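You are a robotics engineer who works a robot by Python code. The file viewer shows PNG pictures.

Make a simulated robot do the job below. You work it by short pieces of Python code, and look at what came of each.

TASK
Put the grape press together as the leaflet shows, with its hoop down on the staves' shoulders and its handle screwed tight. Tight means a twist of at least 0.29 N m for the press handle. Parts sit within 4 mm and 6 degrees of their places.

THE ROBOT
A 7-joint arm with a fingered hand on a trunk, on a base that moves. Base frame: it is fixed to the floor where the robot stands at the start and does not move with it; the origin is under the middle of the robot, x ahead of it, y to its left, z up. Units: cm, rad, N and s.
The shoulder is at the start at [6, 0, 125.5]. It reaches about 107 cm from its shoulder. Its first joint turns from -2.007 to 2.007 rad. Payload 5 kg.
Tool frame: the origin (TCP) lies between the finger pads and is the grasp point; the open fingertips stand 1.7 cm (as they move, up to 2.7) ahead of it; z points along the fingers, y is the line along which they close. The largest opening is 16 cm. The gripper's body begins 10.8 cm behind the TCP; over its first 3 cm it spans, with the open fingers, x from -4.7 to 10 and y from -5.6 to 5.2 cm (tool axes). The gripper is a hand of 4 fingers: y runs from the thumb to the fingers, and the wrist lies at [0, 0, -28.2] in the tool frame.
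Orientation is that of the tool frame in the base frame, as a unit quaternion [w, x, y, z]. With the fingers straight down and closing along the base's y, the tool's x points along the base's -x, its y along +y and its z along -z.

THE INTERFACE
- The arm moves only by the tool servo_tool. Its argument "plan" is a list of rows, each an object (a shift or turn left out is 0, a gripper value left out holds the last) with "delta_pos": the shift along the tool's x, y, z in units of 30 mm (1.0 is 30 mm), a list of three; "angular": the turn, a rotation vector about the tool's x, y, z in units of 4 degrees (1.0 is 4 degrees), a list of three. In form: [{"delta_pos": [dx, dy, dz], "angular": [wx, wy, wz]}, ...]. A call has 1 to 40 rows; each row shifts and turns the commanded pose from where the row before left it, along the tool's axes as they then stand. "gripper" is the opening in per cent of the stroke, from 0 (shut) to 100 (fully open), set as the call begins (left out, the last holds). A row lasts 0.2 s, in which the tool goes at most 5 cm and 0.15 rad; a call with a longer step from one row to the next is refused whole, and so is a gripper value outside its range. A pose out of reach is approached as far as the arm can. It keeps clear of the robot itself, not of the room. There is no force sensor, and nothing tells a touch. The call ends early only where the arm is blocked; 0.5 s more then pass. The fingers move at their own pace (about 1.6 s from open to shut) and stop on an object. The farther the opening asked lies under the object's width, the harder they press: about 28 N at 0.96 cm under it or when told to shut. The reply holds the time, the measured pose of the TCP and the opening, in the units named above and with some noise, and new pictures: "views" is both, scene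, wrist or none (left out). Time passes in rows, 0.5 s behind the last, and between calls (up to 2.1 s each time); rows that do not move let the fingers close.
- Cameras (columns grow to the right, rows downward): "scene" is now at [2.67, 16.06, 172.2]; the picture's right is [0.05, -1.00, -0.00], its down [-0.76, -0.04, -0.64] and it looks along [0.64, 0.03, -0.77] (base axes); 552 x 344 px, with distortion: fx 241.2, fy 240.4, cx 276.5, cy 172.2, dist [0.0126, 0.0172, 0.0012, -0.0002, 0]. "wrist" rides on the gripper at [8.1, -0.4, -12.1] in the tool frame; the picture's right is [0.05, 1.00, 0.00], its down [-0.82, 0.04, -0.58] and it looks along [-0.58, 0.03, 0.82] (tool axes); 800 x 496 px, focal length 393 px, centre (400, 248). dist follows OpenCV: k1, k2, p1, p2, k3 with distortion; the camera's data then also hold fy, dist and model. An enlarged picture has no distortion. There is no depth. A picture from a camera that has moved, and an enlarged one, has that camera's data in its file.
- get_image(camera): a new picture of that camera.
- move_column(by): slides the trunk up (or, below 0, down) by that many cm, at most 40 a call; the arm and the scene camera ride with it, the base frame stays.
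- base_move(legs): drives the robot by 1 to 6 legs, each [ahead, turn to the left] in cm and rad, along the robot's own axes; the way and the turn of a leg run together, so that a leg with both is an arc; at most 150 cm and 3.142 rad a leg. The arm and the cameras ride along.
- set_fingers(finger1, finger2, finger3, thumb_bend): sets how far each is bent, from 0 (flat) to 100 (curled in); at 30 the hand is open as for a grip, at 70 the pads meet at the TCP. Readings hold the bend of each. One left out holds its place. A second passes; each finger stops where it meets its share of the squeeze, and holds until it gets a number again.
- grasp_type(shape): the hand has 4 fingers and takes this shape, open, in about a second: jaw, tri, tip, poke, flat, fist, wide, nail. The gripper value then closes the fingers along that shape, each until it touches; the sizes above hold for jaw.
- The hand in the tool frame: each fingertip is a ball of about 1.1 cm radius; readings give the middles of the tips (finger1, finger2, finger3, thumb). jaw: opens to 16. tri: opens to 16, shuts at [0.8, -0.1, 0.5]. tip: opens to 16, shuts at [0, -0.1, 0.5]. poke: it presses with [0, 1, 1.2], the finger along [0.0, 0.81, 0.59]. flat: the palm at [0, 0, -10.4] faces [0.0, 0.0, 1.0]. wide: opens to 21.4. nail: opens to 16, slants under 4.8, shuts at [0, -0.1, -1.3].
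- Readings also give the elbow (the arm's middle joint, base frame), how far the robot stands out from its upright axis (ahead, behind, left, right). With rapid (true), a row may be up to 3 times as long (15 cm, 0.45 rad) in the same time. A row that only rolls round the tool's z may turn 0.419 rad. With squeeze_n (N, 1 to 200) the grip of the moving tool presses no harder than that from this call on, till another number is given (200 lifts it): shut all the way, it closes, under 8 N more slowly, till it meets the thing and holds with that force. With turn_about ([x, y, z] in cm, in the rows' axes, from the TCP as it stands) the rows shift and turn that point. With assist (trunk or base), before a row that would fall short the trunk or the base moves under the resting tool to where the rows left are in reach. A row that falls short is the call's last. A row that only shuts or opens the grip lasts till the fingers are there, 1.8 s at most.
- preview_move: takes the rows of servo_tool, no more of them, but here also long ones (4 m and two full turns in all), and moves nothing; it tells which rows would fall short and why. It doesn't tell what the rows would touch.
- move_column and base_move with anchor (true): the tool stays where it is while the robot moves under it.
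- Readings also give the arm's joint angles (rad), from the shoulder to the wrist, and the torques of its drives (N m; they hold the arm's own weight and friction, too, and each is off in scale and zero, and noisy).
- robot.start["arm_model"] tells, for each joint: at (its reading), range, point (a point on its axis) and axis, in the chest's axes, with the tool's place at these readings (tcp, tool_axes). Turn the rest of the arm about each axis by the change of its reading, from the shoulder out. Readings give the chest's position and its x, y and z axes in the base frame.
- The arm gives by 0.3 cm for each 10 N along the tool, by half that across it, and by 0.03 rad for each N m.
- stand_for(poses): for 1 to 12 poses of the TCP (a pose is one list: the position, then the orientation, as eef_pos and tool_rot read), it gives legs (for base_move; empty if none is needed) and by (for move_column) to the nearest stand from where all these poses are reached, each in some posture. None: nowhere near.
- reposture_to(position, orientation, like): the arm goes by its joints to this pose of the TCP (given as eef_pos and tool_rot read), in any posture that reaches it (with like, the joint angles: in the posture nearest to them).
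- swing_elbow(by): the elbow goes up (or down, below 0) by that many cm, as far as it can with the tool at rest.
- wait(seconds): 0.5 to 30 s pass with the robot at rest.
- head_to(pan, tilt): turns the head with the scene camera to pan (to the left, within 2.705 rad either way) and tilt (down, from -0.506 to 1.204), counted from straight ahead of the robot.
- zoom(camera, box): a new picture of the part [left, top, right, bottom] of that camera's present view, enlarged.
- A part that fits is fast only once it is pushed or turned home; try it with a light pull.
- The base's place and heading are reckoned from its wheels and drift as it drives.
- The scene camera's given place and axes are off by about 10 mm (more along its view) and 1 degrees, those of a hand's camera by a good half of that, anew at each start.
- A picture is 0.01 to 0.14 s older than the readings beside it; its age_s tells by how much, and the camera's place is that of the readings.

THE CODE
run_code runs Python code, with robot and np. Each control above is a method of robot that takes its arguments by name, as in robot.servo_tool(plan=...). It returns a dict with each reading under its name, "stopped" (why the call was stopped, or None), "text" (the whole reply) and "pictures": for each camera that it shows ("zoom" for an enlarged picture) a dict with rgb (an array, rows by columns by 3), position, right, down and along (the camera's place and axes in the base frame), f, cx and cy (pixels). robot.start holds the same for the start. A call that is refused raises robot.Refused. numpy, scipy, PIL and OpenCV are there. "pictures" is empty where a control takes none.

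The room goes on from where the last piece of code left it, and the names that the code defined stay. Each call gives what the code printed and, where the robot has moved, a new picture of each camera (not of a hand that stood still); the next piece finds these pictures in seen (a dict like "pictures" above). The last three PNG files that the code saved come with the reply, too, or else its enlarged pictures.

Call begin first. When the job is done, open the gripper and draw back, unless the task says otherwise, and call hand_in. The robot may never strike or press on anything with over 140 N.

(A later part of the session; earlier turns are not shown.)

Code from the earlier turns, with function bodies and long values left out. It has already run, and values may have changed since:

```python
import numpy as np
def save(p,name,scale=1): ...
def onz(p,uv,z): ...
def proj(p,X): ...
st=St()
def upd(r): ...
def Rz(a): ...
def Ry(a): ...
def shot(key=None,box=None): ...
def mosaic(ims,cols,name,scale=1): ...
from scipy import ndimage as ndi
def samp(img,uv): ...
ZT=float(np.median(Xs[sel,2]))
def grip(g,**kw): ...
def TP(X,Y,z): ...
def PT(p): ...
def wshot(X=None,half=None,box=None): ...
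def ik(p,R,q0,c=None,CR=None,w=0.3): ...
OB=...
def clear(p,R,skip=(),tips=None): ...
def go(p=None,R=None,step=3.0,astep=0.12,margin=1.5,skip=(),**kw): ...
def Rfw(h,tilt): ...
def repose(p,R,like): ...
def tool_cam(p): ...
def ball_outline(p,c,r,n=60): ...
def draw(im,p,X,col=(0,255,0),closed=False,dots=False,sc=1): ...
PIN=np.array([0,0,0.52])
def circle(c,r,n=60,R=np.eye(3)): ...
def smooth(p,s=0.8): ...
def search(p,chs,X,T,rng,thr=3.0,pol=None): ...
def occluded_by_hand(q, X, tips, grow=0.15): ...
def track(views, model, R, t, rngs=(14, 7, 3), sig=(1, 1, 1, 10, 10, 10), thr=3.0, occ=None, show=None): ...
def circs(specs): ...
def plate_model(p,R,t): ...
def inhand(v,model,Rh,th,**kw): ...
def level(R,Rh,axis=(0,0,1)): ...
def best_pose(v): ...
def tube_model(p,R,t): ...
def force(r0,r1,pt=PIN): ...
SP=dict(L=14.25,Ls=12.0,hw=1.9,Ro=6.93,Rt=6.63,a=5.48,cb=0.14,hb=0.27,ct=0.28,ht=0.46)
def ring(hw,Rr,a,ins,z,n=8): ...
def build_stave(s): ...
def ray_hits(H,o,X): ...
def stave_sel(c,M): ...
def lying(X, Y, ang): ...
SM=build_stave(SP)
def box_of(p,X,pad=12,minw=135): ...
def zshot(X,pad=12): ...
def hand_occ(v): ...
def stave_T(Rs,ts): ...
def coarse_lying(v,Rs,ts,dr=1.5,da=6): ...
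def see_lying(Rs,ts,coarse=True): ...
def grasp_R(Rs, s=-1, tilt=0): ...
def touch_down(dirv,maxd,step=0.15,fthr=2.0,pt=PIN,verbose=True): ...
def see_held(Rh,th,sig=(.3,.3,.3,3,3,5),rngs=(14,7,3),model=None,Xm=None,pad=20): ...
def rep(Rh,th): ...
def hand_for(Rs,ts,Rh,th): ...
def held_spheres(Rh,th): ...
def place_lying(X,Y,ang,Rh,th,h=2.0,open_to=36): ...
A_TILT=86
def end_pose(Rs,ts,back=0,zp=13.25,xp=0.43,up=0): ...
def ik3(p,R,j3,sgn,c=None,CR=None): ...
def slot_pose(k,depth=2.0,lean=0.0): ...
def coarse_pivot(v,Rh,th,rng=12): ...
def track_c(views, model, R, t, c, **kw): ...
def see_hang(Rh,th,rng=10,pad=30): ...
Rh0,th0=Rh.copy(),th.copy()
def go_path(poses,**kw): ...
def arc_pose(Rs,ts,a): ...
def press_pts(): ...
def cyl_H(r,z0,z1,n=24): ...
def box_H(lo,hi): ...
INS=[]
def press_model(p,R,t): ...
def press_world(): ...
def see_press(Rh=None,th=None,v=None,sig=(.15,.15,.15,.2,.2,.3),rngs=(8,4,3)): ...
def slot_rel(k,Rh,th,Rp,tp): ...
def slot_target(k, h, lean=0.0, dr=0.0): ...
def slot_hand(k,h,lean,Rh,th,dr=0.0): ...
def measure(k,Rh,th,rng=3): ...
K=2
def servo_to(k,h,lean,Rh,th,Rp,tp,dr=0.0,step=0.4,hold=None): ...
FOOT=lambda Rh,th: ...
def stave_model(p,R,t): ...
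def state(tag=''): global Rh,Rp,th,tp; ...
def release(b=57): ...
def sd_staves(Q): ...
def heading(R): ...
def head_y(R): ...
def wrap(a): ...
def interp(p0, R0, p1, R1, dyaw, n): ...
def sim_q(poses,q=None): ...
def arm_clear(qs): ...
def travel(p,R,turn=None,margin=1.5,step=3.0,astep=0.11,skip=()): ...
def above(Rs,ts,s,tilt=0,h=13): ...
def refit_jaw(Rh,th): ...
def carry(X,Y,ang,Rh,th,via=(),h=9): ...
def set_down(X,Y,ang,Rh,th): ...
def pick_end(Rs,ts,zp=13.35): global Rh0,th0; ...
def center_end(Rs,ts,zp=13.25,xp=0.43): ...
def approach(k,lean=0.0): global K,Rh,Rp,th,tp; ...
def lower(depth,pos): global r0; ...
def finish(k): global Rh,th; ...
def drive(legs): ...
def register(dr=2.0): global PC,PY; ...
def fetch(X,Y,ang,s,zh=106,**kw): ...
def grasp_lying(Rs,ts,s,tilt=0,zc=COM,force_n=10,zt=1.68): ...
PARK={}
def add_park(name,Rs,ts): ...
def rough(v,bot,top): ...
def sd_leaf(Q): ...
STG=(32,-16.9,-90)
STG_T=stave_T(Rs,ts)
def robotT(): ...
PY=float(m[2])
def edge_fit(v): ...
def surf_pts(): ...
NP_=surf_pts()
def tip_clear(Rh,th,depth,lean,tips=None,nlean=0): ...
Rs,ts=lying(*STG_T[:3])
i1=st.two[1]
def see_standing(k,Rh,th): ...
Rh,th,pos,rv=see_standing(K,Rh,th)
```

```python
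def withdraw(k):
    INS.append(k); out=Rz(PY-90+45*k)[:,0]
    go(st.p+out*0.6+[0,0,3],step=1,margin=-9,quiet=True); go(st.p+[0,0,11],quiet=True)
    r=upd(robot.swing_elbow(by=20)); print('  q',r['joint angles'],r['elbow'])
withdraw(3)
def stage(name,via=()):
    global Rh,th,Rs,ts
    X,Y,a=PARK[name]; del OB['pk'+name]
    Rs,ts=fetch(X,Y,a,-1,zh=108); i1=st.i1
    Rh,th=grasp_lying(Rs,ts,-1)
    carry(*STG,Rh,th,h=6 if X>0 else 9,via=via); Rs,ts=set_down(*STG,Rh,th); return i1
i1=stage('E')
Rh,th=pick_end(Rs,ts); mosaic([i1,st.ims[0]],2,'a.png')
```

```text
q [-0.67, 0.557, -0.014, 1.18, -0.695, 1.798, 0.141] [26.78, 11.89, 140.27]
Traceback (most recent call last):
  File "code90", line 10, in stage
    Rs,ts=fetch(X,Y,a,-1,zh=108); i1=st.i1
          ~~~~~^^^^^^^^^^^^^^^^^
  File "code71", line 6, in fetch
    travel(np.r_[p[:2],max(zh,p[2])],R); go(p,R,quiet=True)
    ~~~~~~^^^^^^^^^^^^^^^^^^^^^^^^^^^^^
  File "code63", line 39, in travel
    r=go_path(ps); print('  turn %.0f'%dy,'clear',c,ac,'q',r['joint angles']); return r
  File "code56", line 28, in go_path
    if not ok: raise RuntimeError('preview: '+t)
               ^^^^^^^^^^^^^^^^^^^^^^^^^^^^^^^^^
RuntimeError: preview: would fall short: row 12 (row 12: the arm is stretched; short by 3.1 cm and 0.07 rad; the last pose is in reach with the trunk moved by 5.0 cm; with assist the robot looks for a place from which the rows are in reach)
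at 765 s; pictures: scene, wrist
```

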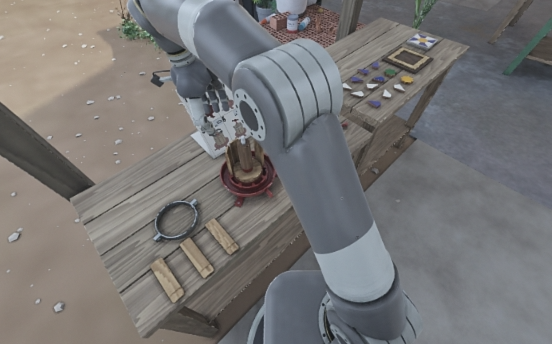

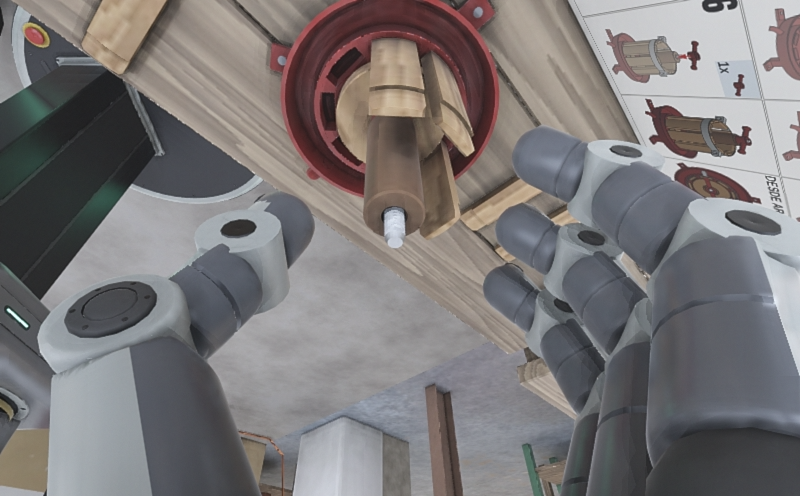

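```python
def stage(name,via=()):
    global Rh,th,Rs,ts
    X,Y,a=PARK[name]; OB.pop('pk'+name,None)
    if st.last['shape']!='jaw': upd(robot.grasp_type(shape='jaw'))
    grip(45)
    travel(TP(np.sign(X)*20,-8,109),Rfw(PY,0))
    Rs,ts=fetch(X,Y,a,-1,zh=92); i1=st.i1
    Rh,th=grasp_lying(Rs,ts,-1)
    carry(*STG,Rh,th,h=6 if X>0 else 9,via=via); Rs,ts=set_down(*STG,Rh,th); return i1
i1=stage('E')
Rh,th=pick_end(Rs,ts); mosaic([i1,st.ims[0]],2,'a.png')
```

```text
t 768.4 pos [ 66.56   5.38 108.8 ] err [ 0.065  0.098 -0.2  ] aerr(deg) [ 0.167  0.194 -0.04 ] w 7.14 stop None
  turn -45 clear (5.98, 'spindle', 'tip3') (29.1, 'spindle') q [-0.265, 0.435, -0.211, 1.395, -0.374, 1.58, 0.396]
t 771.0 pos [82.96  7.81 91.9 ] err [ 0.06   0.124 -0.1  ] aerr(deg) [-0.089  0.212  0.004] w 7.14 stop None
  turn 0 clear (11.28, 'pkC', 'tip3') (23.5, 'spindle') q [-0.178, 1.093, -0.187, 0.681, -0.332, 1.655, 0.375]
stave [ 30.057   2.154 -89.977  77.892] (122, 0.3, 0.87)
  touch [-0.633 -0.347  5.295] 1.6800000000000068 1.8776342884001878
held: origin [29.78   9.417 79.337] n [0.008 0.013 1.   ] u [ 0.008 -1.     0.013] pinch in stave [ 1.36  -0.273  6.929] (100, 0.33, 0.99) w 3.3
t 783.4 pos [69.21 -9.33 85.99] err [0.088 0.202 0.167] aerr(deg) [0.081 0.069 0.156] w 3.29 stop None
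  turn -0 clear (5.84, 'table', 'held') (21.6, 'staves') q [0.021, 0.707, -0.161, 1.571, -0.124, 1.007, 0.314]
held: origin [31.957 -9.699 83.923] n [-0.006  0.002  1.   ] u [-0.    -1.     0.002] pinch in stave [ 1.455 -0.265  6.851] (96, 0.46, 0.93) w 3.29
  set [1.406 0.191 0.272] -0.04999999999999716
  set [0.65  0.075 4.394] -0.1700000000000017
t 795.1 pos [ 63.82 -14.31  97.88] err [ 0.005  0.227 -0.12 ] aerr(deg) [ 0.16  -0.018  0.19 ] w 6.1 stop None
  turn 0 clear (13.61, 'table', 'tip1') (33.7, 'staves') q [0.201, 0.4, -0.138, 1.744, -0.033, 1.096, 0.04]
t 797.3 pos [ 59.02 -19.55  95.9 ] err [ 0.118 -0.026 -0.1  ] aerr(deg) [ 0.345 -0.043  0.109] w 6.1 stop None
  turn 0 clear (18.62, 'table', 'tip1') (41.8, 'table') q [0.901, 0.483, 0.12, 2.046, 0.826, 1.213, -1.166]
  q [1.143, 1.196, 0.302, 1.82, 0.855, 1.504, -1.801]
stave [ 31.94  -16.82  -90.187  78.014] (128, 0.12, 0.91)
stave [ 32.023 -16.772 -90.244  78.071] (118, 0.07, 0.95)
stave [ 32.    -16.815 -90.081  77.997] (127, 0.21, 0.9)
  pinch in stave [ 0.291 -0.063 13.211] (128, 0.2, 0.86)
  pinch in stave [ 0.481 -0.005 13.28 ] (127, 0.21, 0.86)
  pinch in stave [ 0.471  0.056 13.353] (127, 0.22, 0.86)
  w 3.36 [[3.04, 9.85, 0.38], [0.0, 2.6, 0.5], [-3.02, 9.97, 0.33], [-0.02, -2.92, 0.35]]
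t 813.0 pos [ 67.08 -11.09  87.95] err [ 0.062  0.125 -0.133] aerr(deg) [0.199 0.019 0.284] w 14.08 stop None
held: origin [31.738 -9.712 77.961] n [0.001 0.694 0.72 ] u [ 0.006 -0.72   0.694] pinch in stave [ 0.466 -0.083 13.291] (106, 0.07, 0.89) w 14.08
t 816.8 pos [73.42 -4.66 91.75] err [-0.008  0.086 -0.119] aerr(deg) [-0.105  0.013 -0.044] w 14.08 stop None
held: origin [ 31.774 -10.424  81.009] n [0.    1.    0.007] u [ 0.005 -0.007  1.   ] pinch in stave [ 0.457 -0.091 13.27 ] (85, 0.19, 0.95) w 14.08
at 818 s; pictures: scene, wrist, a.png
```

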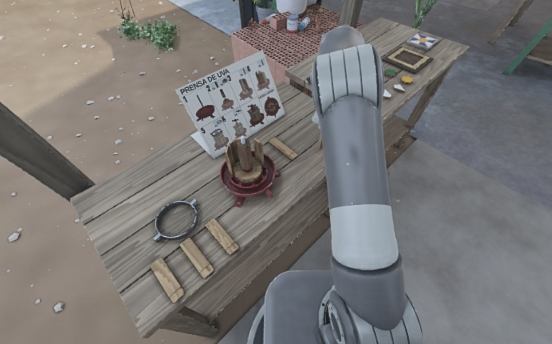

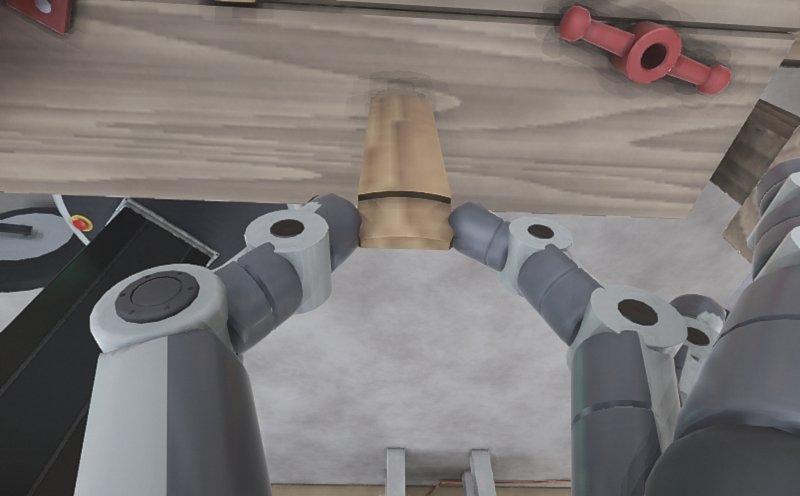

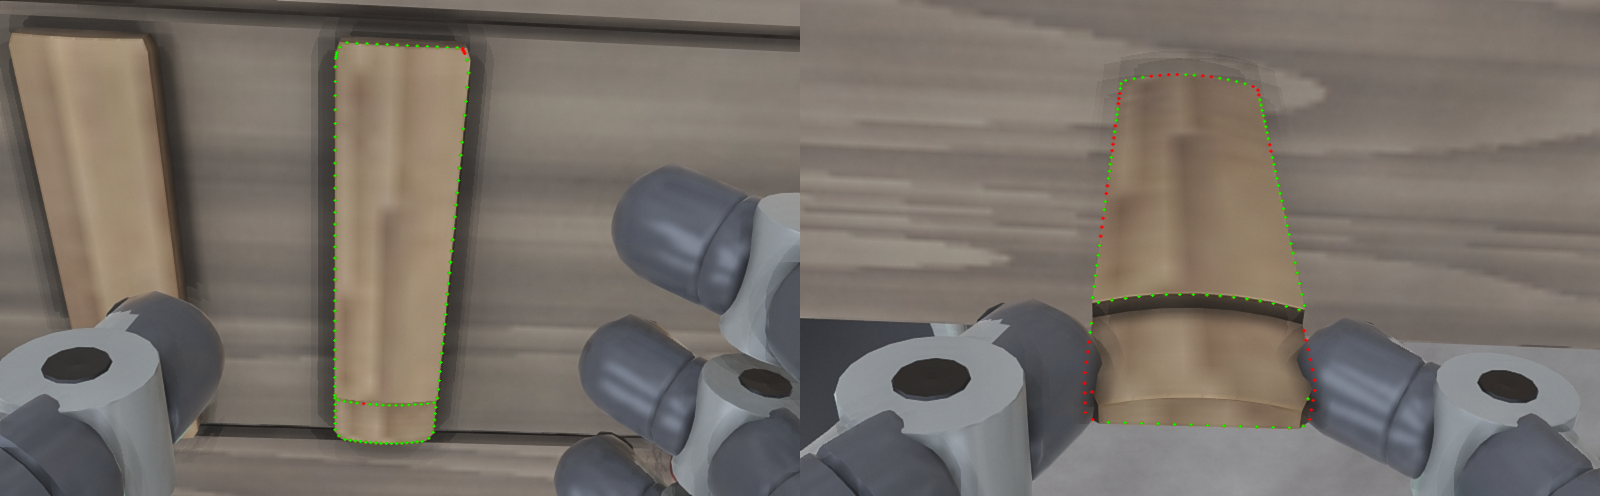

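```python
print([tip_clear(Rh,th,d,5) for d in (0.6,0.9,1.2,1.4)])
pos,rv=approach(1,5.0); i1=st.two[1]
pos,rv,F=lower(1.3,pos); mosaic([i1,st.ims[0]],2,'a.png')
```

```text
[[np.float64(0.48), np.float64(0.29)], [np.float64(0.37), np.float64(0.14)], [np.float64(0.3), np.float64(0.05)], [np.float64(0.29), np.float64(0.01)]]
t 823.7 pos [ 66.36  25.14 117.86] err [0.014 0.149 0.052] aerr(deg) [0.008 0.001 0.548] w 14.08 stop None
  turn -45 clear (7.6, 'spindle', 'held') (33.5, 'spindle') q [-0.635, 0.74, -0.571, 0.737, -0.426, 2.276, 1.023]
  foot rel slot [0.395 0.106 1.004] ang [0.07  4.601 0.426] (108, 0.18, 0.93) (167, 0.19, 0.99)
  foot rel slot [-0.007 -0.026  0.223] ang [ 0.026  5.116 -0.179] (107, 0.21, 0.92) (168, 0.22, 0.99)
  in [ 0.021  0.007 -0.243] [ 0.008  5.084 -0.433] F [-0.041  0.048 -0.413] pin [ 0.439 -0.088 13.258]
  in [ 0.049 -0.052 -0.724] [ 0.036  5.054 -0.277] F [ 0.238  0.049 -0.112] pin [ 0.443 -0.086 13.27 ]
  in [ 0.024 -0.018 -1.205] [ 0.043  5.039 -0.626] F [-0.096  0.033 -0.507] pin [ 0.445 -0.089 13.259]
  in [ 0.024 -0.021 -1.199] [ 0.037  5.048 -0.701] F [0.228 0.058 0.241] pin [ 0.444 -0.089 13.253]
  in [ 0.014  0.003 -1.311] [ 0.001  5.125 -0.757] F [-0.043 -0.051  0.794] pin [ 0.442 -0.09  13.245]
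at 835 s; pictures: scene, wrist, a.png
```

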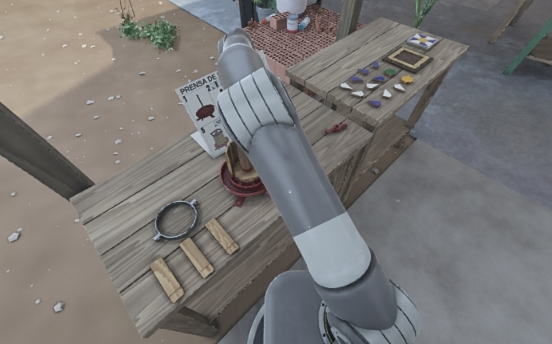

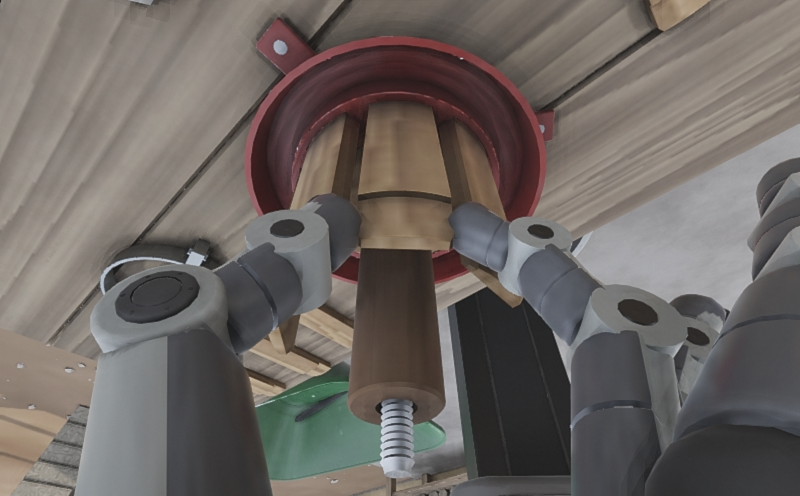

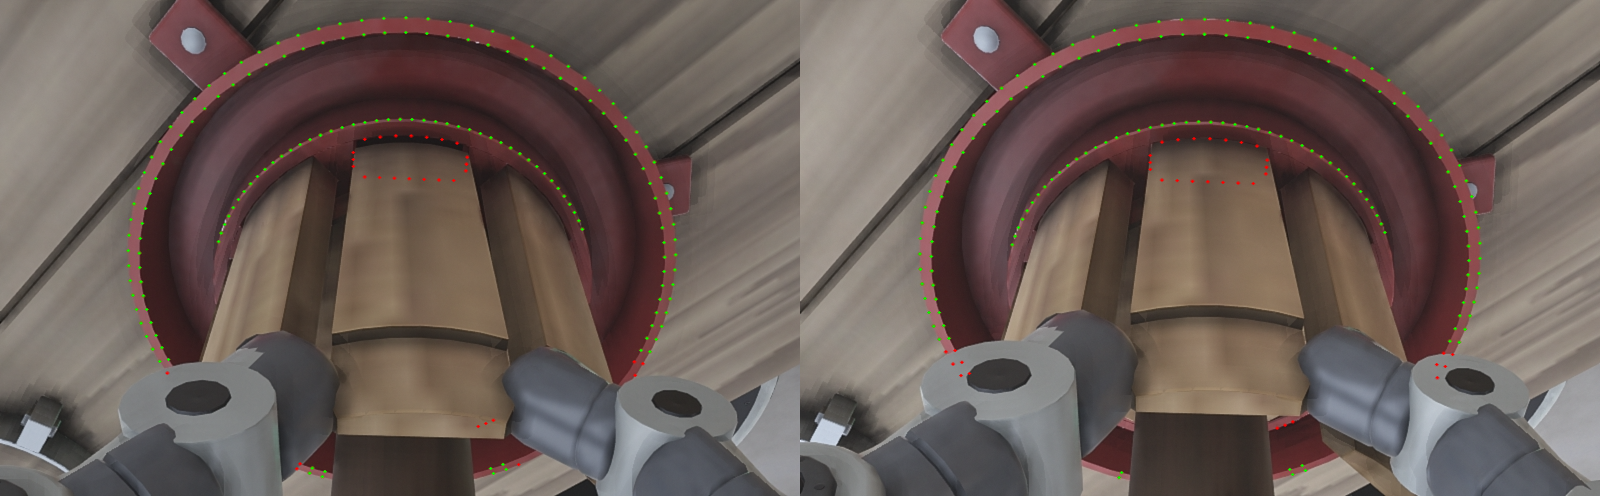

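```python
release(); Rh,th,pos,rv=see_standing(K,Rh,th); i0=st.ims[0]; assert pos[2]<-1.7
withdraw(1)
i1=stage('C')
Rh,th=pick_end(Rs,ts); mosaic([i0,st.ims[0]],2,'a.png')
p,R=slot_hand(7,1,5,Rh,th)
for dy in (-135,225):
    print(dy,sim_q(interp(st.p,st.R,p+[0,0,20],R,dy,30)+[(p,R)])[-1])
```

```text
released [-0.02, 3.91, 0.59] [0.03, -4.02, 0.38]
standing [ 0.041 -0.021 -1.852] [-0.039  0.254 -0.295] (100, 0.32, 0.85)
  q [-0.576, 0.747, -0.384, 0.899, -0.408, 2.091, 1.166] [32.94, 11.9, 135.27]
t 846.2 pos [ 66.56   5.44 108.84] err [ 0.065  0.158 -0.16 ] aerr(deg) [ 0.511 -0.034  0.365] w 7.24 stop None
  turn 45 clear (8.37, 'spindle', 'tip3') (29.2, 'spindle') q [-0.319, 0.436, -0.291, 1.4, -0.333, 1.576, 0.365]
t 848.7 pos [76.48 13.99 91.83] err [-0.008 -0.012 -0.17 ] aerr(deg) [ 0.256 -0.017  0.215] w 7.24 stop None
  turn 0 clear (6.67, 'staves', 'f3') (21.0, 'spindle') q [-0.337, 0.885, -0.234, 1.084, -0.206, 1.414, 0.52]
stave [ 21.031   2.145 -90.042  77.848] (120, 0.27, 0.88)
  touch [-0.484 -0.369  6.424] 1.6800000000000068 1.9576342884002003
held: origin [20.843  9.397 79.324] n [0.011 0.006 1.   ] u [-0.003 -1.     0.006] pinch in stave [ 1.359 -0.169  6.892] (95, 0.34, 0.98) w 3.35
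t 861.6 pos [69.12 -9.32 85.63] err [ 0.045  0.113 -0.191] aerr(deg) [-0.078 -0.131  0.423] w 3.26 stop None
  turn 0 clear (5.85, 'table', 'held') (17.2, 'spindle') q [-0.026, 0.714, -0.223, 1.578, -0.072, 1.004, 0.262]
held: origin [31.788 -9.769 83.657] n [-0.016  0.     1.   ] u [ 0.006 -1.     0.   ] pinch in stave [ 1.469 -0.214  6.79 ] (98, 0.49, 0.94) w 3.26
  set [-0.162 -0.358  3.556] -0.04999999999999716
t 872.8 pos [ 63.87 -14.42  97.77] err [ 0.055  0.117 -0.23 ] aerr(deg) [0.317 0.172 0.318] w 6.15 stop None
  turn -0 clear (13.65, 'table', 'tip1') (33.8, 'staves') q [0.145, 0.407, -0.206, 1.74, 0.0, 1.107, 0.007]
t 875.0 pos [ 58.98 -19.63  95.82] err [ 0.078 -0.106 -0.18 ] aerr(deg) [ 0.241 -0.196  0.134] w 6.15 stop None
  turn 0 clear (18.64, 'table', 'tip1') (41.8, 'table') q [0.817, 0.482, 0.023, 2.049, 0.846, 1.258, -1.208]
  q [1.082, 1.183, 0.236, 1.815, 0.871, 1.58, -1.84]
stave [ 31.921 -16.737 -89.847  78.105] (127, 0.14, 0.91)
stave [ 31.833 -16.764 -89.87   78.087] (113, 0.09, 0.97)
stave [ 31.955 -16.669 -89.842  78.074] (123, 0.15, 0.91)
  pinch in stave [ 0.304  0.016 13.15 ] (123, 0.15, 0.9)
  pinch in stave [ 0.444 -0.001 13.371] (123, 0.17, 0.89)
  w 3.39 [[2.99, 9.51, 0.39], [0.05, 2.78, 0.58], [-3.01, 9.63, 0.36], [0.09, -2.8, 0.27]]
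t 890.2 pos [ 67.18 -11.01  87.91] err [ 0.032  0.11  -0.184] aerr(deg) [-0.046  0.144  0.169] w 13.99 stop None
held: origin [31.589 -9.506 77.999] n [0.002 0.694 0.72 ] u [ 0.028 -0.719  0.694] pinch in stave [ 0.439  0.061 13.279] (108, 0.12, 0.88) w 13.99
t 893.8 pos [73.6  -4.43 91.87] err [ 0.043  0.206 -0.016] aerr(deg) [-0.275  0.056  0.038] w 13.99 stop None
held: origin [ 31.763 -10.341  80.859] n [0.018 1.    0.007] u [ 0.025 -0.008  1.   ] pinch in stave [ 0.449  0.059 13.277] (87, 0.34, 0.84) w 13.99
-135 [-0.834  0.444 -0.688  1.777  0.168  1.243  2.74 ]
225 [-0.456  0.371 -0.207  1.777 -0.033  1.166 -3.341]
at 895 s; pictures: scene, wrist, a.png
```

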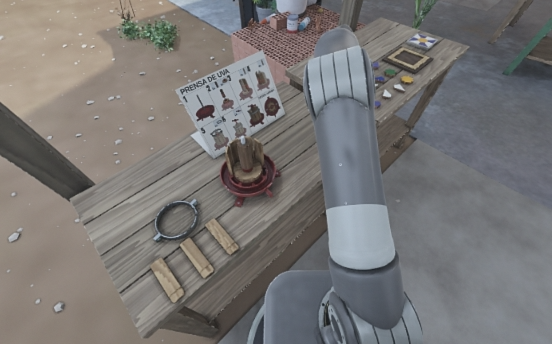

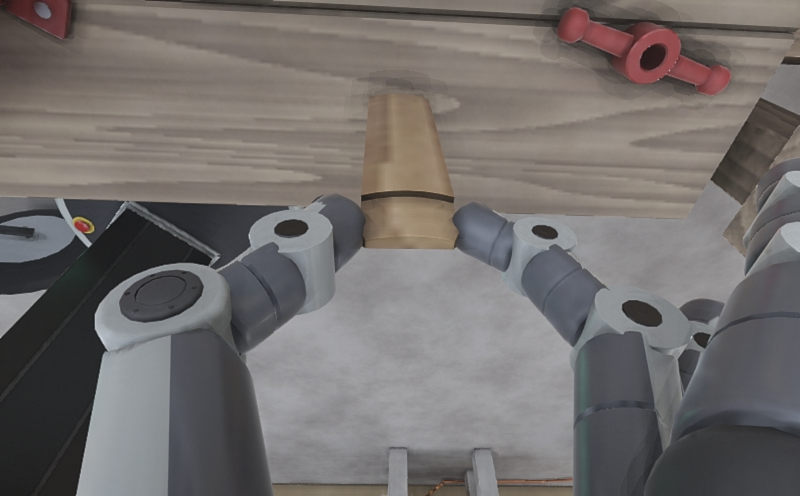

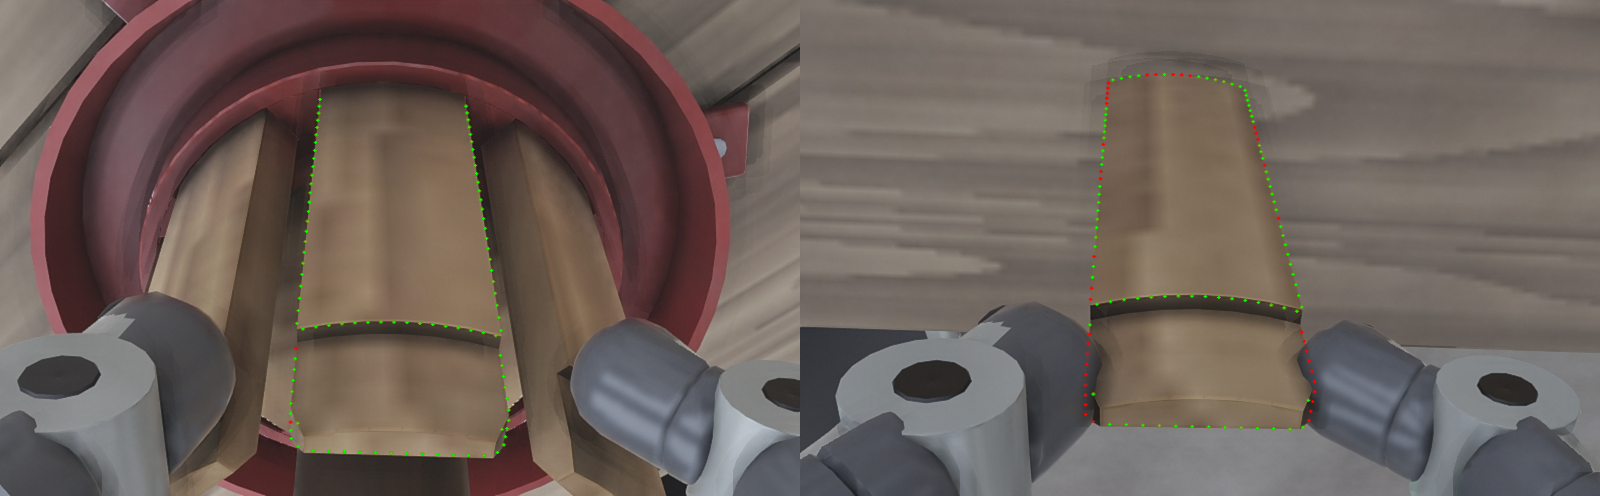

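```python
pos,rv=approach(7,5.0); i1=st.two[1]; print(st.last['joint angles'])
pos,rv,F=lower(1.3,pos); i2=st.ims[0]
assert pos[2]<-1.0
release(); Rh,th,pos,rv=see_standing(K,Rh,th); mosaic([i1,st.ims[0]],2,'a.png')
```

```text
t 903.3 pos [ 57.94  16.55 117.76] err [-0.056  0.011 -0.055] aerr(deg) [0.076 0.233 0.374] w 13.99 stop None
  turn -134 clear (7.6, 'spindle', 'held') (38.5, 'spindle') q [-1.164, 0.524, -1.283, 1.41, -0.061, 1.955, 2.435]
  foot rel slot [0.263 0.012 0.865] ang [0.226 4.931 0.499] (105, 0.26, 0.97) (206, 0.25, 0.93)
  foot rel slot [-0.019 -0.093  0.317] ang [-0.265  4.974 -0.083] (105, 0.31, 0.93) (205, 0.26, 0.94)
  foot rel slot [0.034 0.027 0.254] ang [-0.274  4.995 -0.019] (105, 0.29, 0.94) (205, 0.27, 0.93)
[-1.147, 0.712, -1.201, 1.775, 0.454, 1.482, 2.407]
  in [ 0.01   0.047 -0.188] [-0.268  4.897 -0.395] F [-0.036 -0.112 -0.346] pin [ 0.427  0.054 13.246]
  in [ 0.018  0.057 -0.629] [-0.289  4.706 -0.482] F [ 0.098 -0.021  0.025] pin [ 0.432  0.056 13.25 ]
  in [ 0.037  0.054 -1.049] [-0.459  4.845 -0.318] F [-0.118 -0.006  0.164] pin [ 0.432  0.055 13.254]
  in [ 0.025  0.049 -1.273] [-0.478  4.788 -0.502] F [-0.343 -0.06   0.03 ] pin [ 0.435  0.054 13.251]
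released [-0.01, 3.79, 0.71] [-0.02, -4.06, 0.42]
standing [ 0.04  -0.003 -1.858] [ 0.013  0.283 -0.072] (99, 0.32, 0.88)
at 916 s; pictures: scene, wrist, a.png
```

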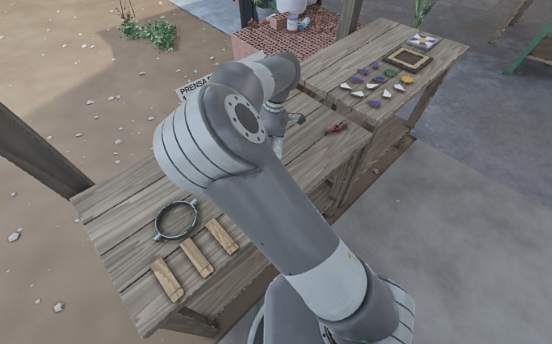

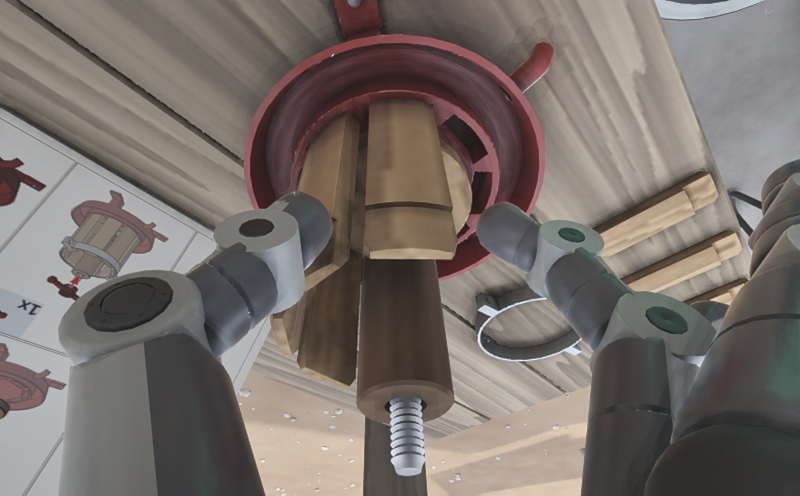

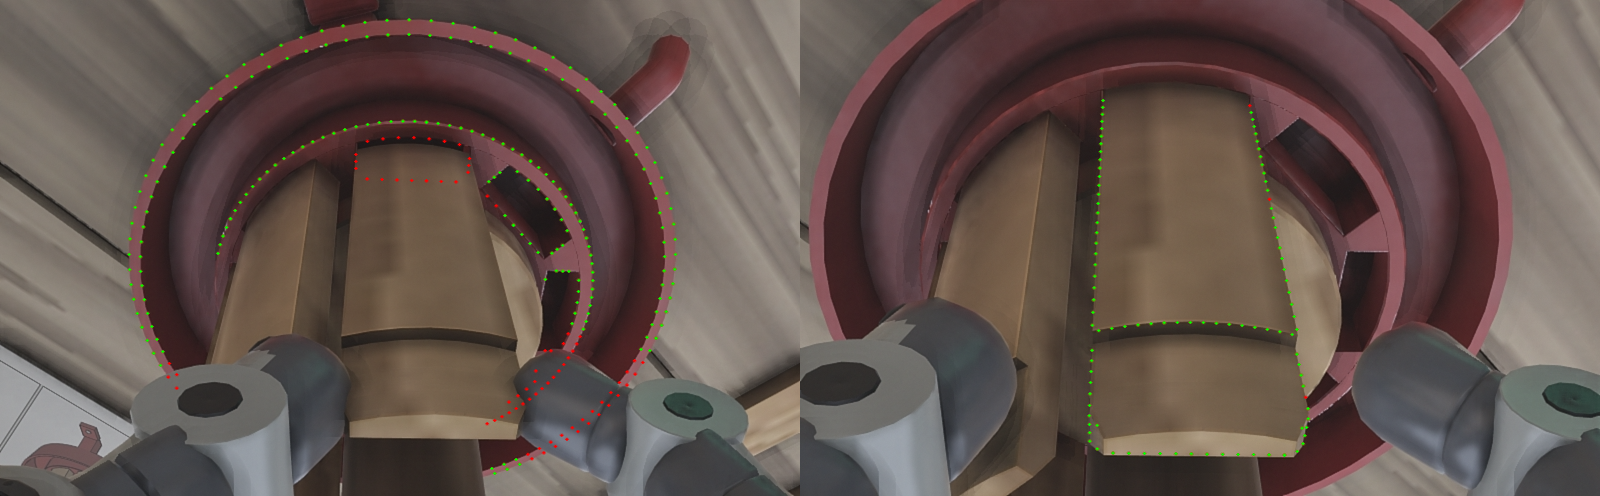

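```python
withdraw(7)
i1=stage('G',via=[(-16,-17.5,-90),(14,-17.5,-90)])
Rh,th=pick_end(Rs,ts); mosaic([i1,st.ims[0]],2,'a.png')
```

```text
q [-0.798, 0.325, -0.661, 1.606, -0.072, 1.538, 2.773] [20.69, 6.13, 144.91]
t 928.8 pos [ 37.97  33.26 108.87] err [-0.029 -0.094 -0.13 ] aerr(deg) [ 0.256 -0.017  0.365] w 7.17 stop None
  turn 135 clear (6.13, 'spindle', 'tip3') (29.5, 'spindle') q [-1.011, 0.127, -0.166, 1.806, -0.386, 1.431, 1.236]
t 931.0 pos [35.96 34.3  91.87] err [-0.07   0.095 -0.13 ] aerr(deg) [0.106 0.044 0.365] w 7.17 stop None
  turn 0 clear (9.62, 'tray', 'tip0') (24.3, 'spindle') q [-1.049, 0.319, -0.164, 2.033, -0.169, 0.925, 1.403]
stave [-21.976 -11.999 -90.124  77.922] (110, 0.18, 0.89)
  touch [-0.042 -0.165  4.427] 1.6800000000000068 1.9876342884002014
held: origin [-22.191  -4.753  79.416] n [-0.006  0.005  1.   ] u [ 0.001 -1.     0.005] pinch in stave [ 1.328 -0.303  7.14 ] (99, 0.29, 0.98) w 3.45
t 943.0 pos [34.44 23.42 88.7 ] err [ 0.053 -0.13  -0.091] aerr(deg) [ 0.088 -0.166  0.434] w 3.43 stop None
  turn 0 clear (7.86, 'tray', 'held') (20.8, 'spindle') q [-0.949, 0.188, -0.195, 2.337, -0.106, 0.71, 1.312]
t 945.9 pos [55.95  2.39 88.67] err [ 0.191 -0.107 -0.121] aerr(deg) [0.166 0.241 0.331] w 2.31 stop None
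  turn 0 clear (3.15, 'tray', 'held') (16.2, 'spindle') q [-0.353, 0.414, -0.316, 2.014, -0.023, 0.867, 0.485]
t 948.2 pos [69.23 -9.67 88.64] err [ 0.227  0.038 -0.151] aerr(deg) [0.166 0.241 0.331] w 0.0 stop None
  turn 0 clear (8.0, 'tray', 'held') (20.8, 'staves') q [-0.089, 0.698, -0.33, 1.536, -0.033, 1.124, 0.169]
Traceback (most recent call last):
  File "code95", line 3, in <module>
    i1=stage('G',via=[(-16,-17.5,-90),(14,-17.5,-90)])
  File "code91", line 10, in stage
    carry(*STG,Rh,th,h=6 if X>0 else 9,via=via); Rs,ts=set_down(*STG,Rh,th); return i1
    ~~~~~^^^^^^^^^^^^^^^^^^^^^^^^^^^^^^^^^^^^^^
  File "code65", line 16, in carry
    assert st.last['width']>3.1
           ^^^^^^^^^^^^^^^^^^^^
AssertionError
at 948 s; pictures: scene, wrist, 1768_zoom.png, 1782_zoom.png
```

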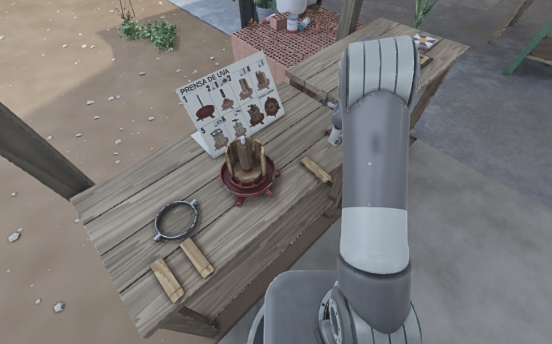

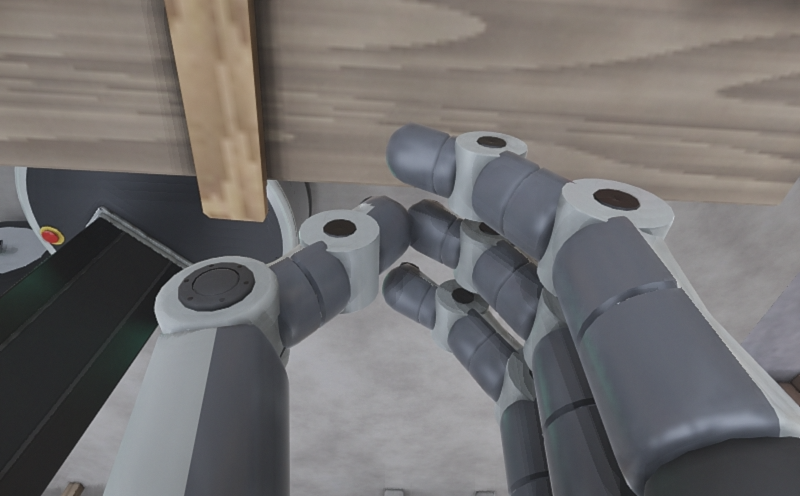

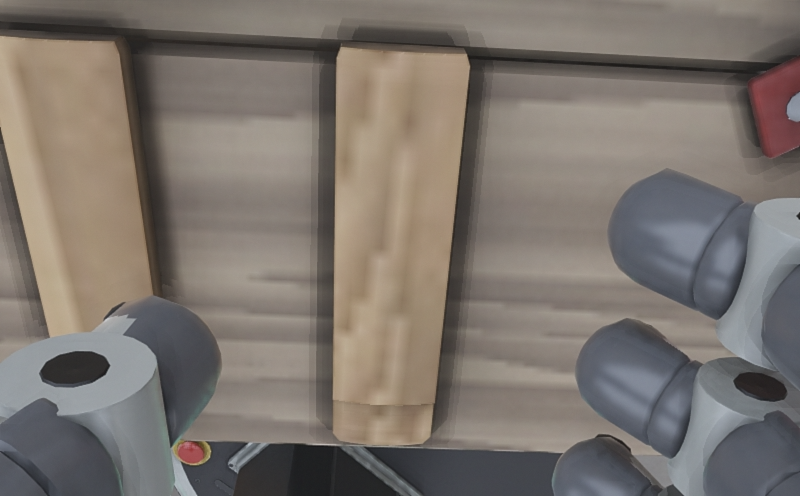

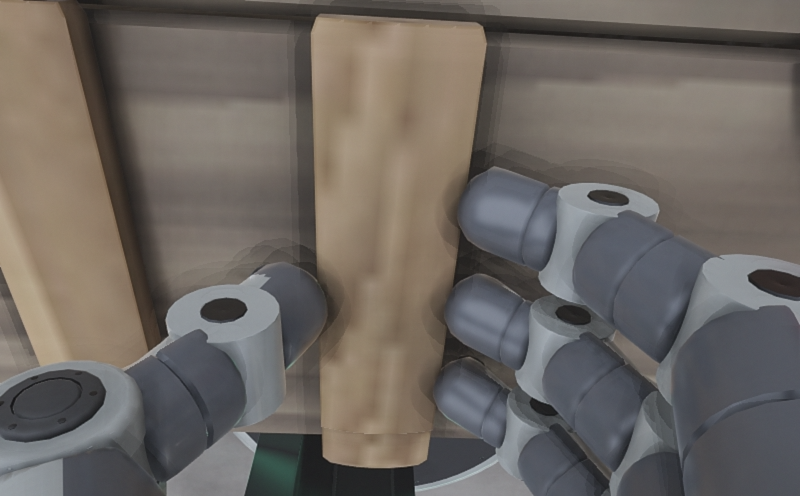

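```python
st.held=np.zeros((0,4)); v=wshot()
for u in ((232,219),(212,20)): print(PT(onz(v,u,79.2)))
go(st.p+[0,0,4],quiet=True); grip(50)
travel(TP(21,-14,93),Rfw(PY,0)); upd(robot.wait(seconds=0.5))
v=wshot(TP(21,-16,79),190); save(v,'a.png',1.5); V1=v
zs=robot.zoom(camera='scene',box=[205,120,345,207])['pictures']['zoom']; save(zs,'b.png',2)
```

```text
[ 21.619 -22.122  79.2  ]
[ 22.733 -10.908  79.2  ]
t 951.7 pos [63.25  0.46 92.85] err [ 0.254  0.154 -0.15 ] aerr(deg) [0.    0.    0.215] w 7.96 stop None
  turn -0 clear (11.81, 'staves', 'f3') (26.2, 'staves') q [-0.311, 0.496, -0.347, 1.756, -0.087, 1.08, 0.398]
at 952 s; pictures: scene, wrist, a.png, b.png
```

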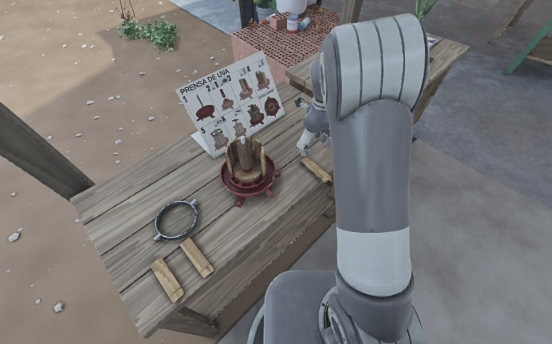

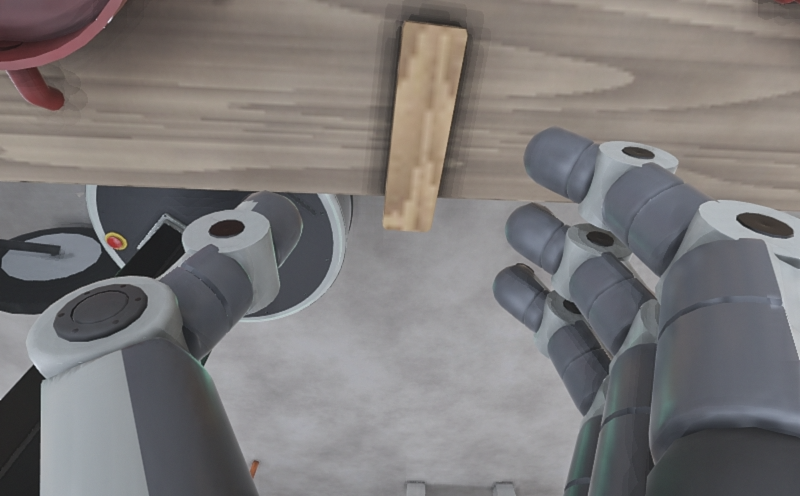

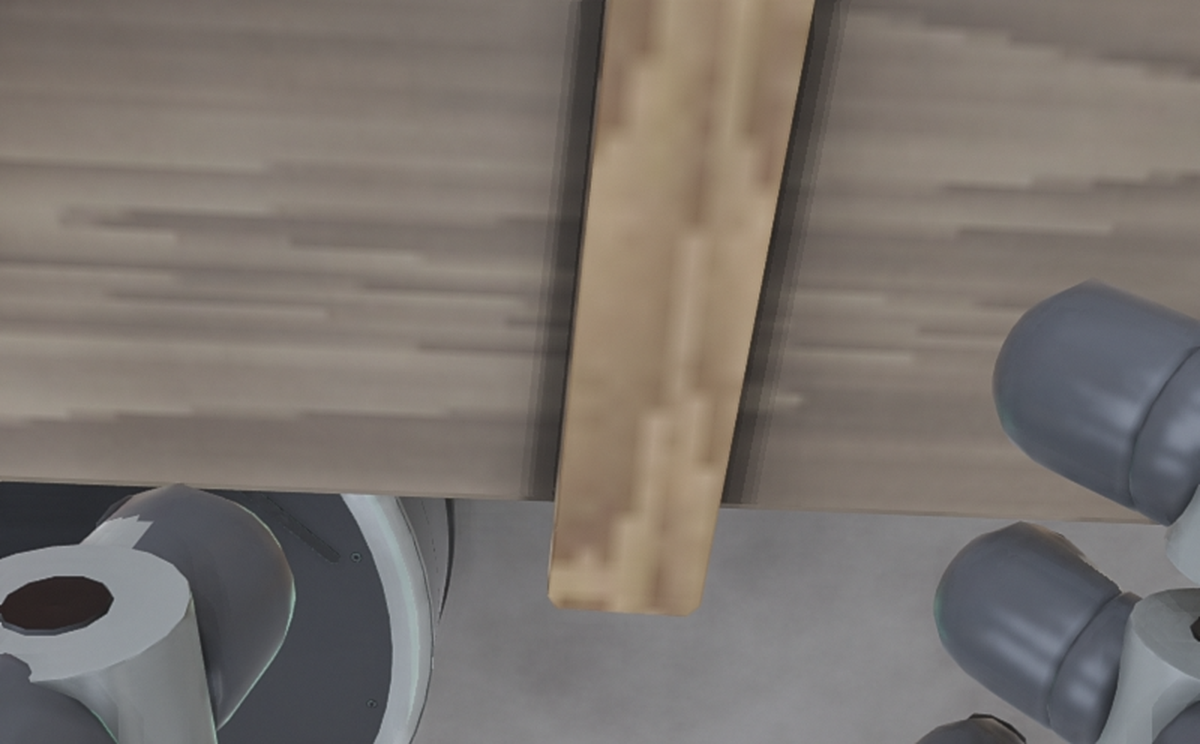

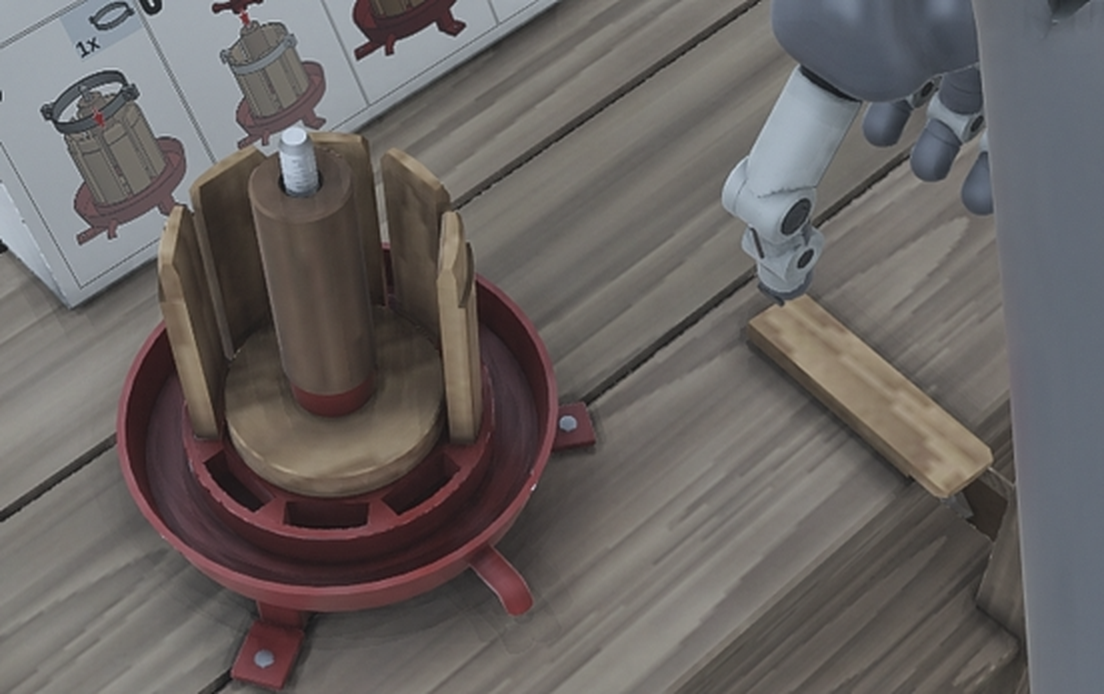

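```python
travel(TP(22,-11,93),Rfw(PY,0)); st.zmin=-1
Rs,ts=lying(22.3,-15.1,-95.7); Rs=Rs@Rz(180); ts=ts+[0,0,1.4]
upd(robot.wait(seconds=0.5)); v=zshot(SM['X']@Rs.T+ts,25); Rs,ts=coarse_lying(v,Rs,ts)
Rs,ts=track([v],stave_model,Rs,ts,sig=(.08,.5,.5,3,.2,2),rngs=(8,4,3),occ=hand_occ(v)); print(stave_T(Rs,ts),st.fitq,Rs[:,0]); save(st.ims[0],'a.png',1.5)
RhS=np.array(Rfw(0,A_TILT).T@np.c_[[0,0,1.],np.cross([-1.,0,0],[0,0,1.]),[-1.,0,0]]); print(RhS,Rh0)
def end_pose_f(Rs,ts,back=0,zp=13.35,xp=0.43,up=0):
    R=Rs@RhS.T; return ts+Rs@[xp,0,zp+back]+[0,0,up]-R@PIN,R
def arc_pose_f(Rs,ts,a,yaw,Rh0,th0):
    R2=Rz(yaw)@Rs@Ry(-a); piv=np.array([1.3,0,0.2]); t2=ts+Rs@piv-R2@piv
    t2[2]=ZT-(SM['X']@R2.T)[:,2].min()+0.05
    return hand_for(R2,t2,Rh0,th0)
p,R=end_pose_f(Rs,ts); q,e=ik(p,R,[1.2,1.2,0.3,2.0,0.85,1.4,1.3]); print(q,e)
thS=PIN-RhS@[0.43,0,13.35]
ps=[arc_pose_f(Rs,ts,a,np.interp(a,[20,90],[0,55]),RhS,thS) for a in np.arange(0,91,6)]; print(sim_q(ps,q)[::3]); print(min(clear(a,b,skip=('table',)) for a,b in ps))
```

```text
t 953.0 pos [66.05  1.96 92.97] err [ 0.236  0.219 -0.03 ] aerr(deg) [0.106 0.044 0.215] w 7.96 stop None
  turn 0 clear (10.48, 'staves', 'f3') (24.3, 'spindle') q [-0.309, 0.562, -0.337, 1.644, -0.094, 1.141, 0.398]
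[ 22.244 -15.213 -93.663  79.285] (108, 0.49, 0.94) [ 0.011 -0.008 -1.   ]
[[ 0.998 -0.    -0.07 ]
 [ 0.    -1.     0.   ]
 [-0.07  -0.    -0.998]] [[ 0.998 -0.002 -0.066]
 [-0.003 -1.    -0.005]
 [-0.066  0.006 -0.998]]
[1.197 1.41  0.445 2.019 1.028 1.373 0.994] 0.002376745483543146
[[ 1.197  1.407  0.446  2.022  1.03   1.373  0.994]
 [ 1.086  1.018  0.44   2.251  1.364  1.13   1.135]
 [ 0.887  0.722  0.402  2.111  1.072  0.912  1.787]
 [ 0.63   0.617  0.329  1.868  0.517  0.921  2.366]
 [ 0.361  0.605  0.265  1.664  0.027  1.042  2.687]
 [ 0.106  0.605  0.22   1.583 -0.366  1.117  2.867]]
(10.26, 'tray', 'tip2')
at 953 s; pictures: scene, wrist, a.png
```

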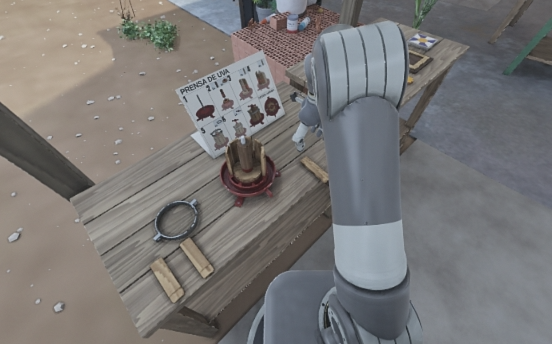

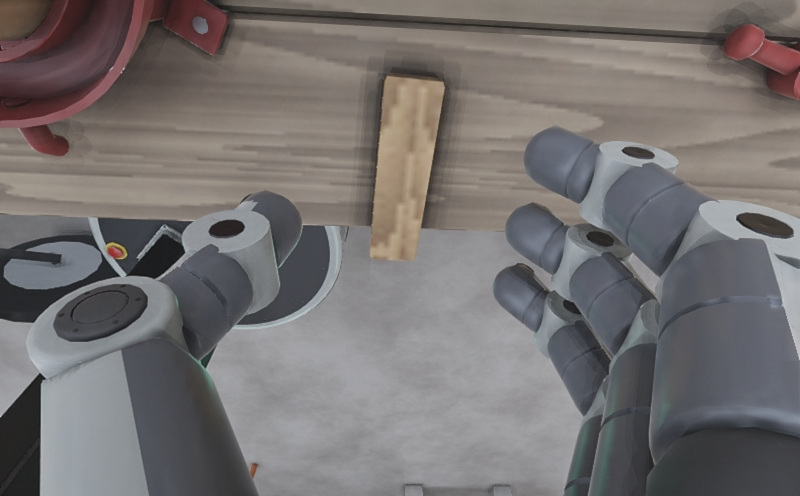

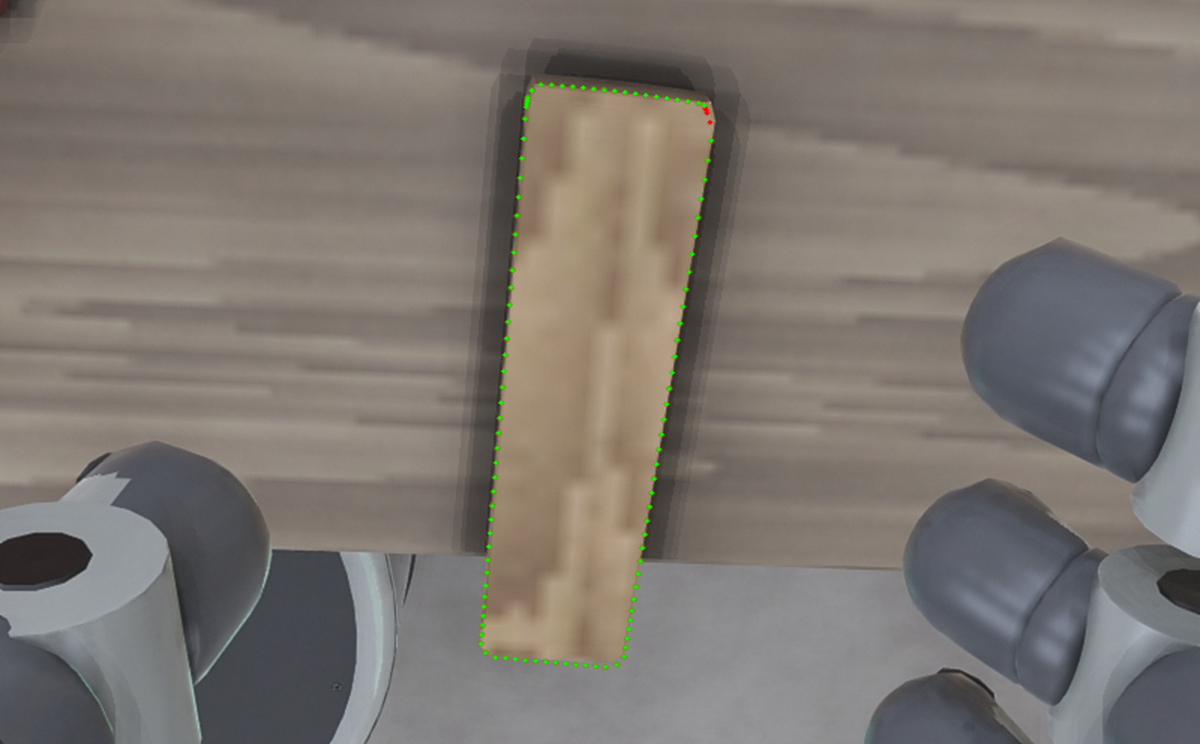

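```python
go(st.p+[0,0,6],quiet=True); upd(robot.grasp_type(shape='tip')); grip(38)
travel(TP(26,-24,98),Rfw(PY,10)); travel(TP(26,-31,96),Rfw(PY,55))
p,R=end_pose_f(Rs,ts,5,up=3); Rtop=R@Rz(180)
go(p,Rtop,quiet=True); upd(robot.wait(seconds=0.5))
v=zshot(SM['X']@Rs.T+ts,15); R2,t2=track([v],stave_model,Rs,ts,sig=(.08,.3,.3,1,.2,2),rngs=(10,5,3),occ=hand_occ(v)); print(stave_T(R2,t2),st.fitq,R2[:,0]); i1=st.ims[0]
assert st.fitq[2]>0.7; Rs,ts=R2,t2
p,R=end_pose_f(Rs,ts,5,up=3); print(st.last['joint angles'])
ps=[(p,R@Rz(-180+a)) for a in np.arange(6,181,6)]; print(sim_q(ps)[-1],min(clear(a,b) for a,b in ps))
go_path(ps); print(st.last['joint angles'])
go(*end_pose_f(Rs,ts,2.5)); upd(robot.wait(seconds=0.5))
st.zmin=11.9; v=zshot(SM['X'][SM['X'][:,2]>11]@Rs.T+ts,40); im=v['rgb'].copy(); X,T=stave_model(v,Rs,ts); draw(im,v,X@Rs.T+ts,dots=True); mosaic([i1,im],2,'a.png')
```

```text
t 959.8 pos [ 59.66 -10.33  97.82] err [ 0.12  -0.003 -0.18 ] aerr(deg) [0.246 0.018 0.41 ] w 6.08 stop None
  turn 0 clear (14.3, 'staves', 'f3') (29.8, 'spindle') q [-0.058, 0.304, -0.36, 1.911, 0.059, 1.037, 0.04]
t 961.9 pos [ 54.93 -15.26  95.87] err [ 0.302  0.053 -0.13 ] aerr(deg) [ 0.02  -0.068  0.22 ] w 6.08 stop None
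  turn 0 clear (18.59, 'table', 'tip1') (38.6, 'staves') q [0.583, 0.387, -0.229, 2.231, 0.929, 1.318, -1.342]
[ 22.241 -15.146 -93.707  79.432] (107, 0.11, 1.0) [-0.028  0.033 -0.999]
[0.972, 1.229, 0.141, 2.089, 0.955, 1.819, -2.314]
[ 0.628  1.22  -0.162  2.11   0.888  2.3    0.617] (4.73, 'table', 'tip1')
t 970.7 pos [54.5  -9.18 81.84] err [ 0.202  0.002 -0.119] aerr(deg) [ 0.446 -0.14   0.263] w 6.08 stop None
[0.552, 1.243, -0.223, 2.096, 0.841, 2.435, 0.545]
t 971.5 pos [56.33 -7.54 78.92] err [ 0.166 -0.022 -0.041] aerr(deg) [ 0.274 -0.38   0.328] w 6.08 stop None
at 972 s; pictures: scene, wrist, a.png
```

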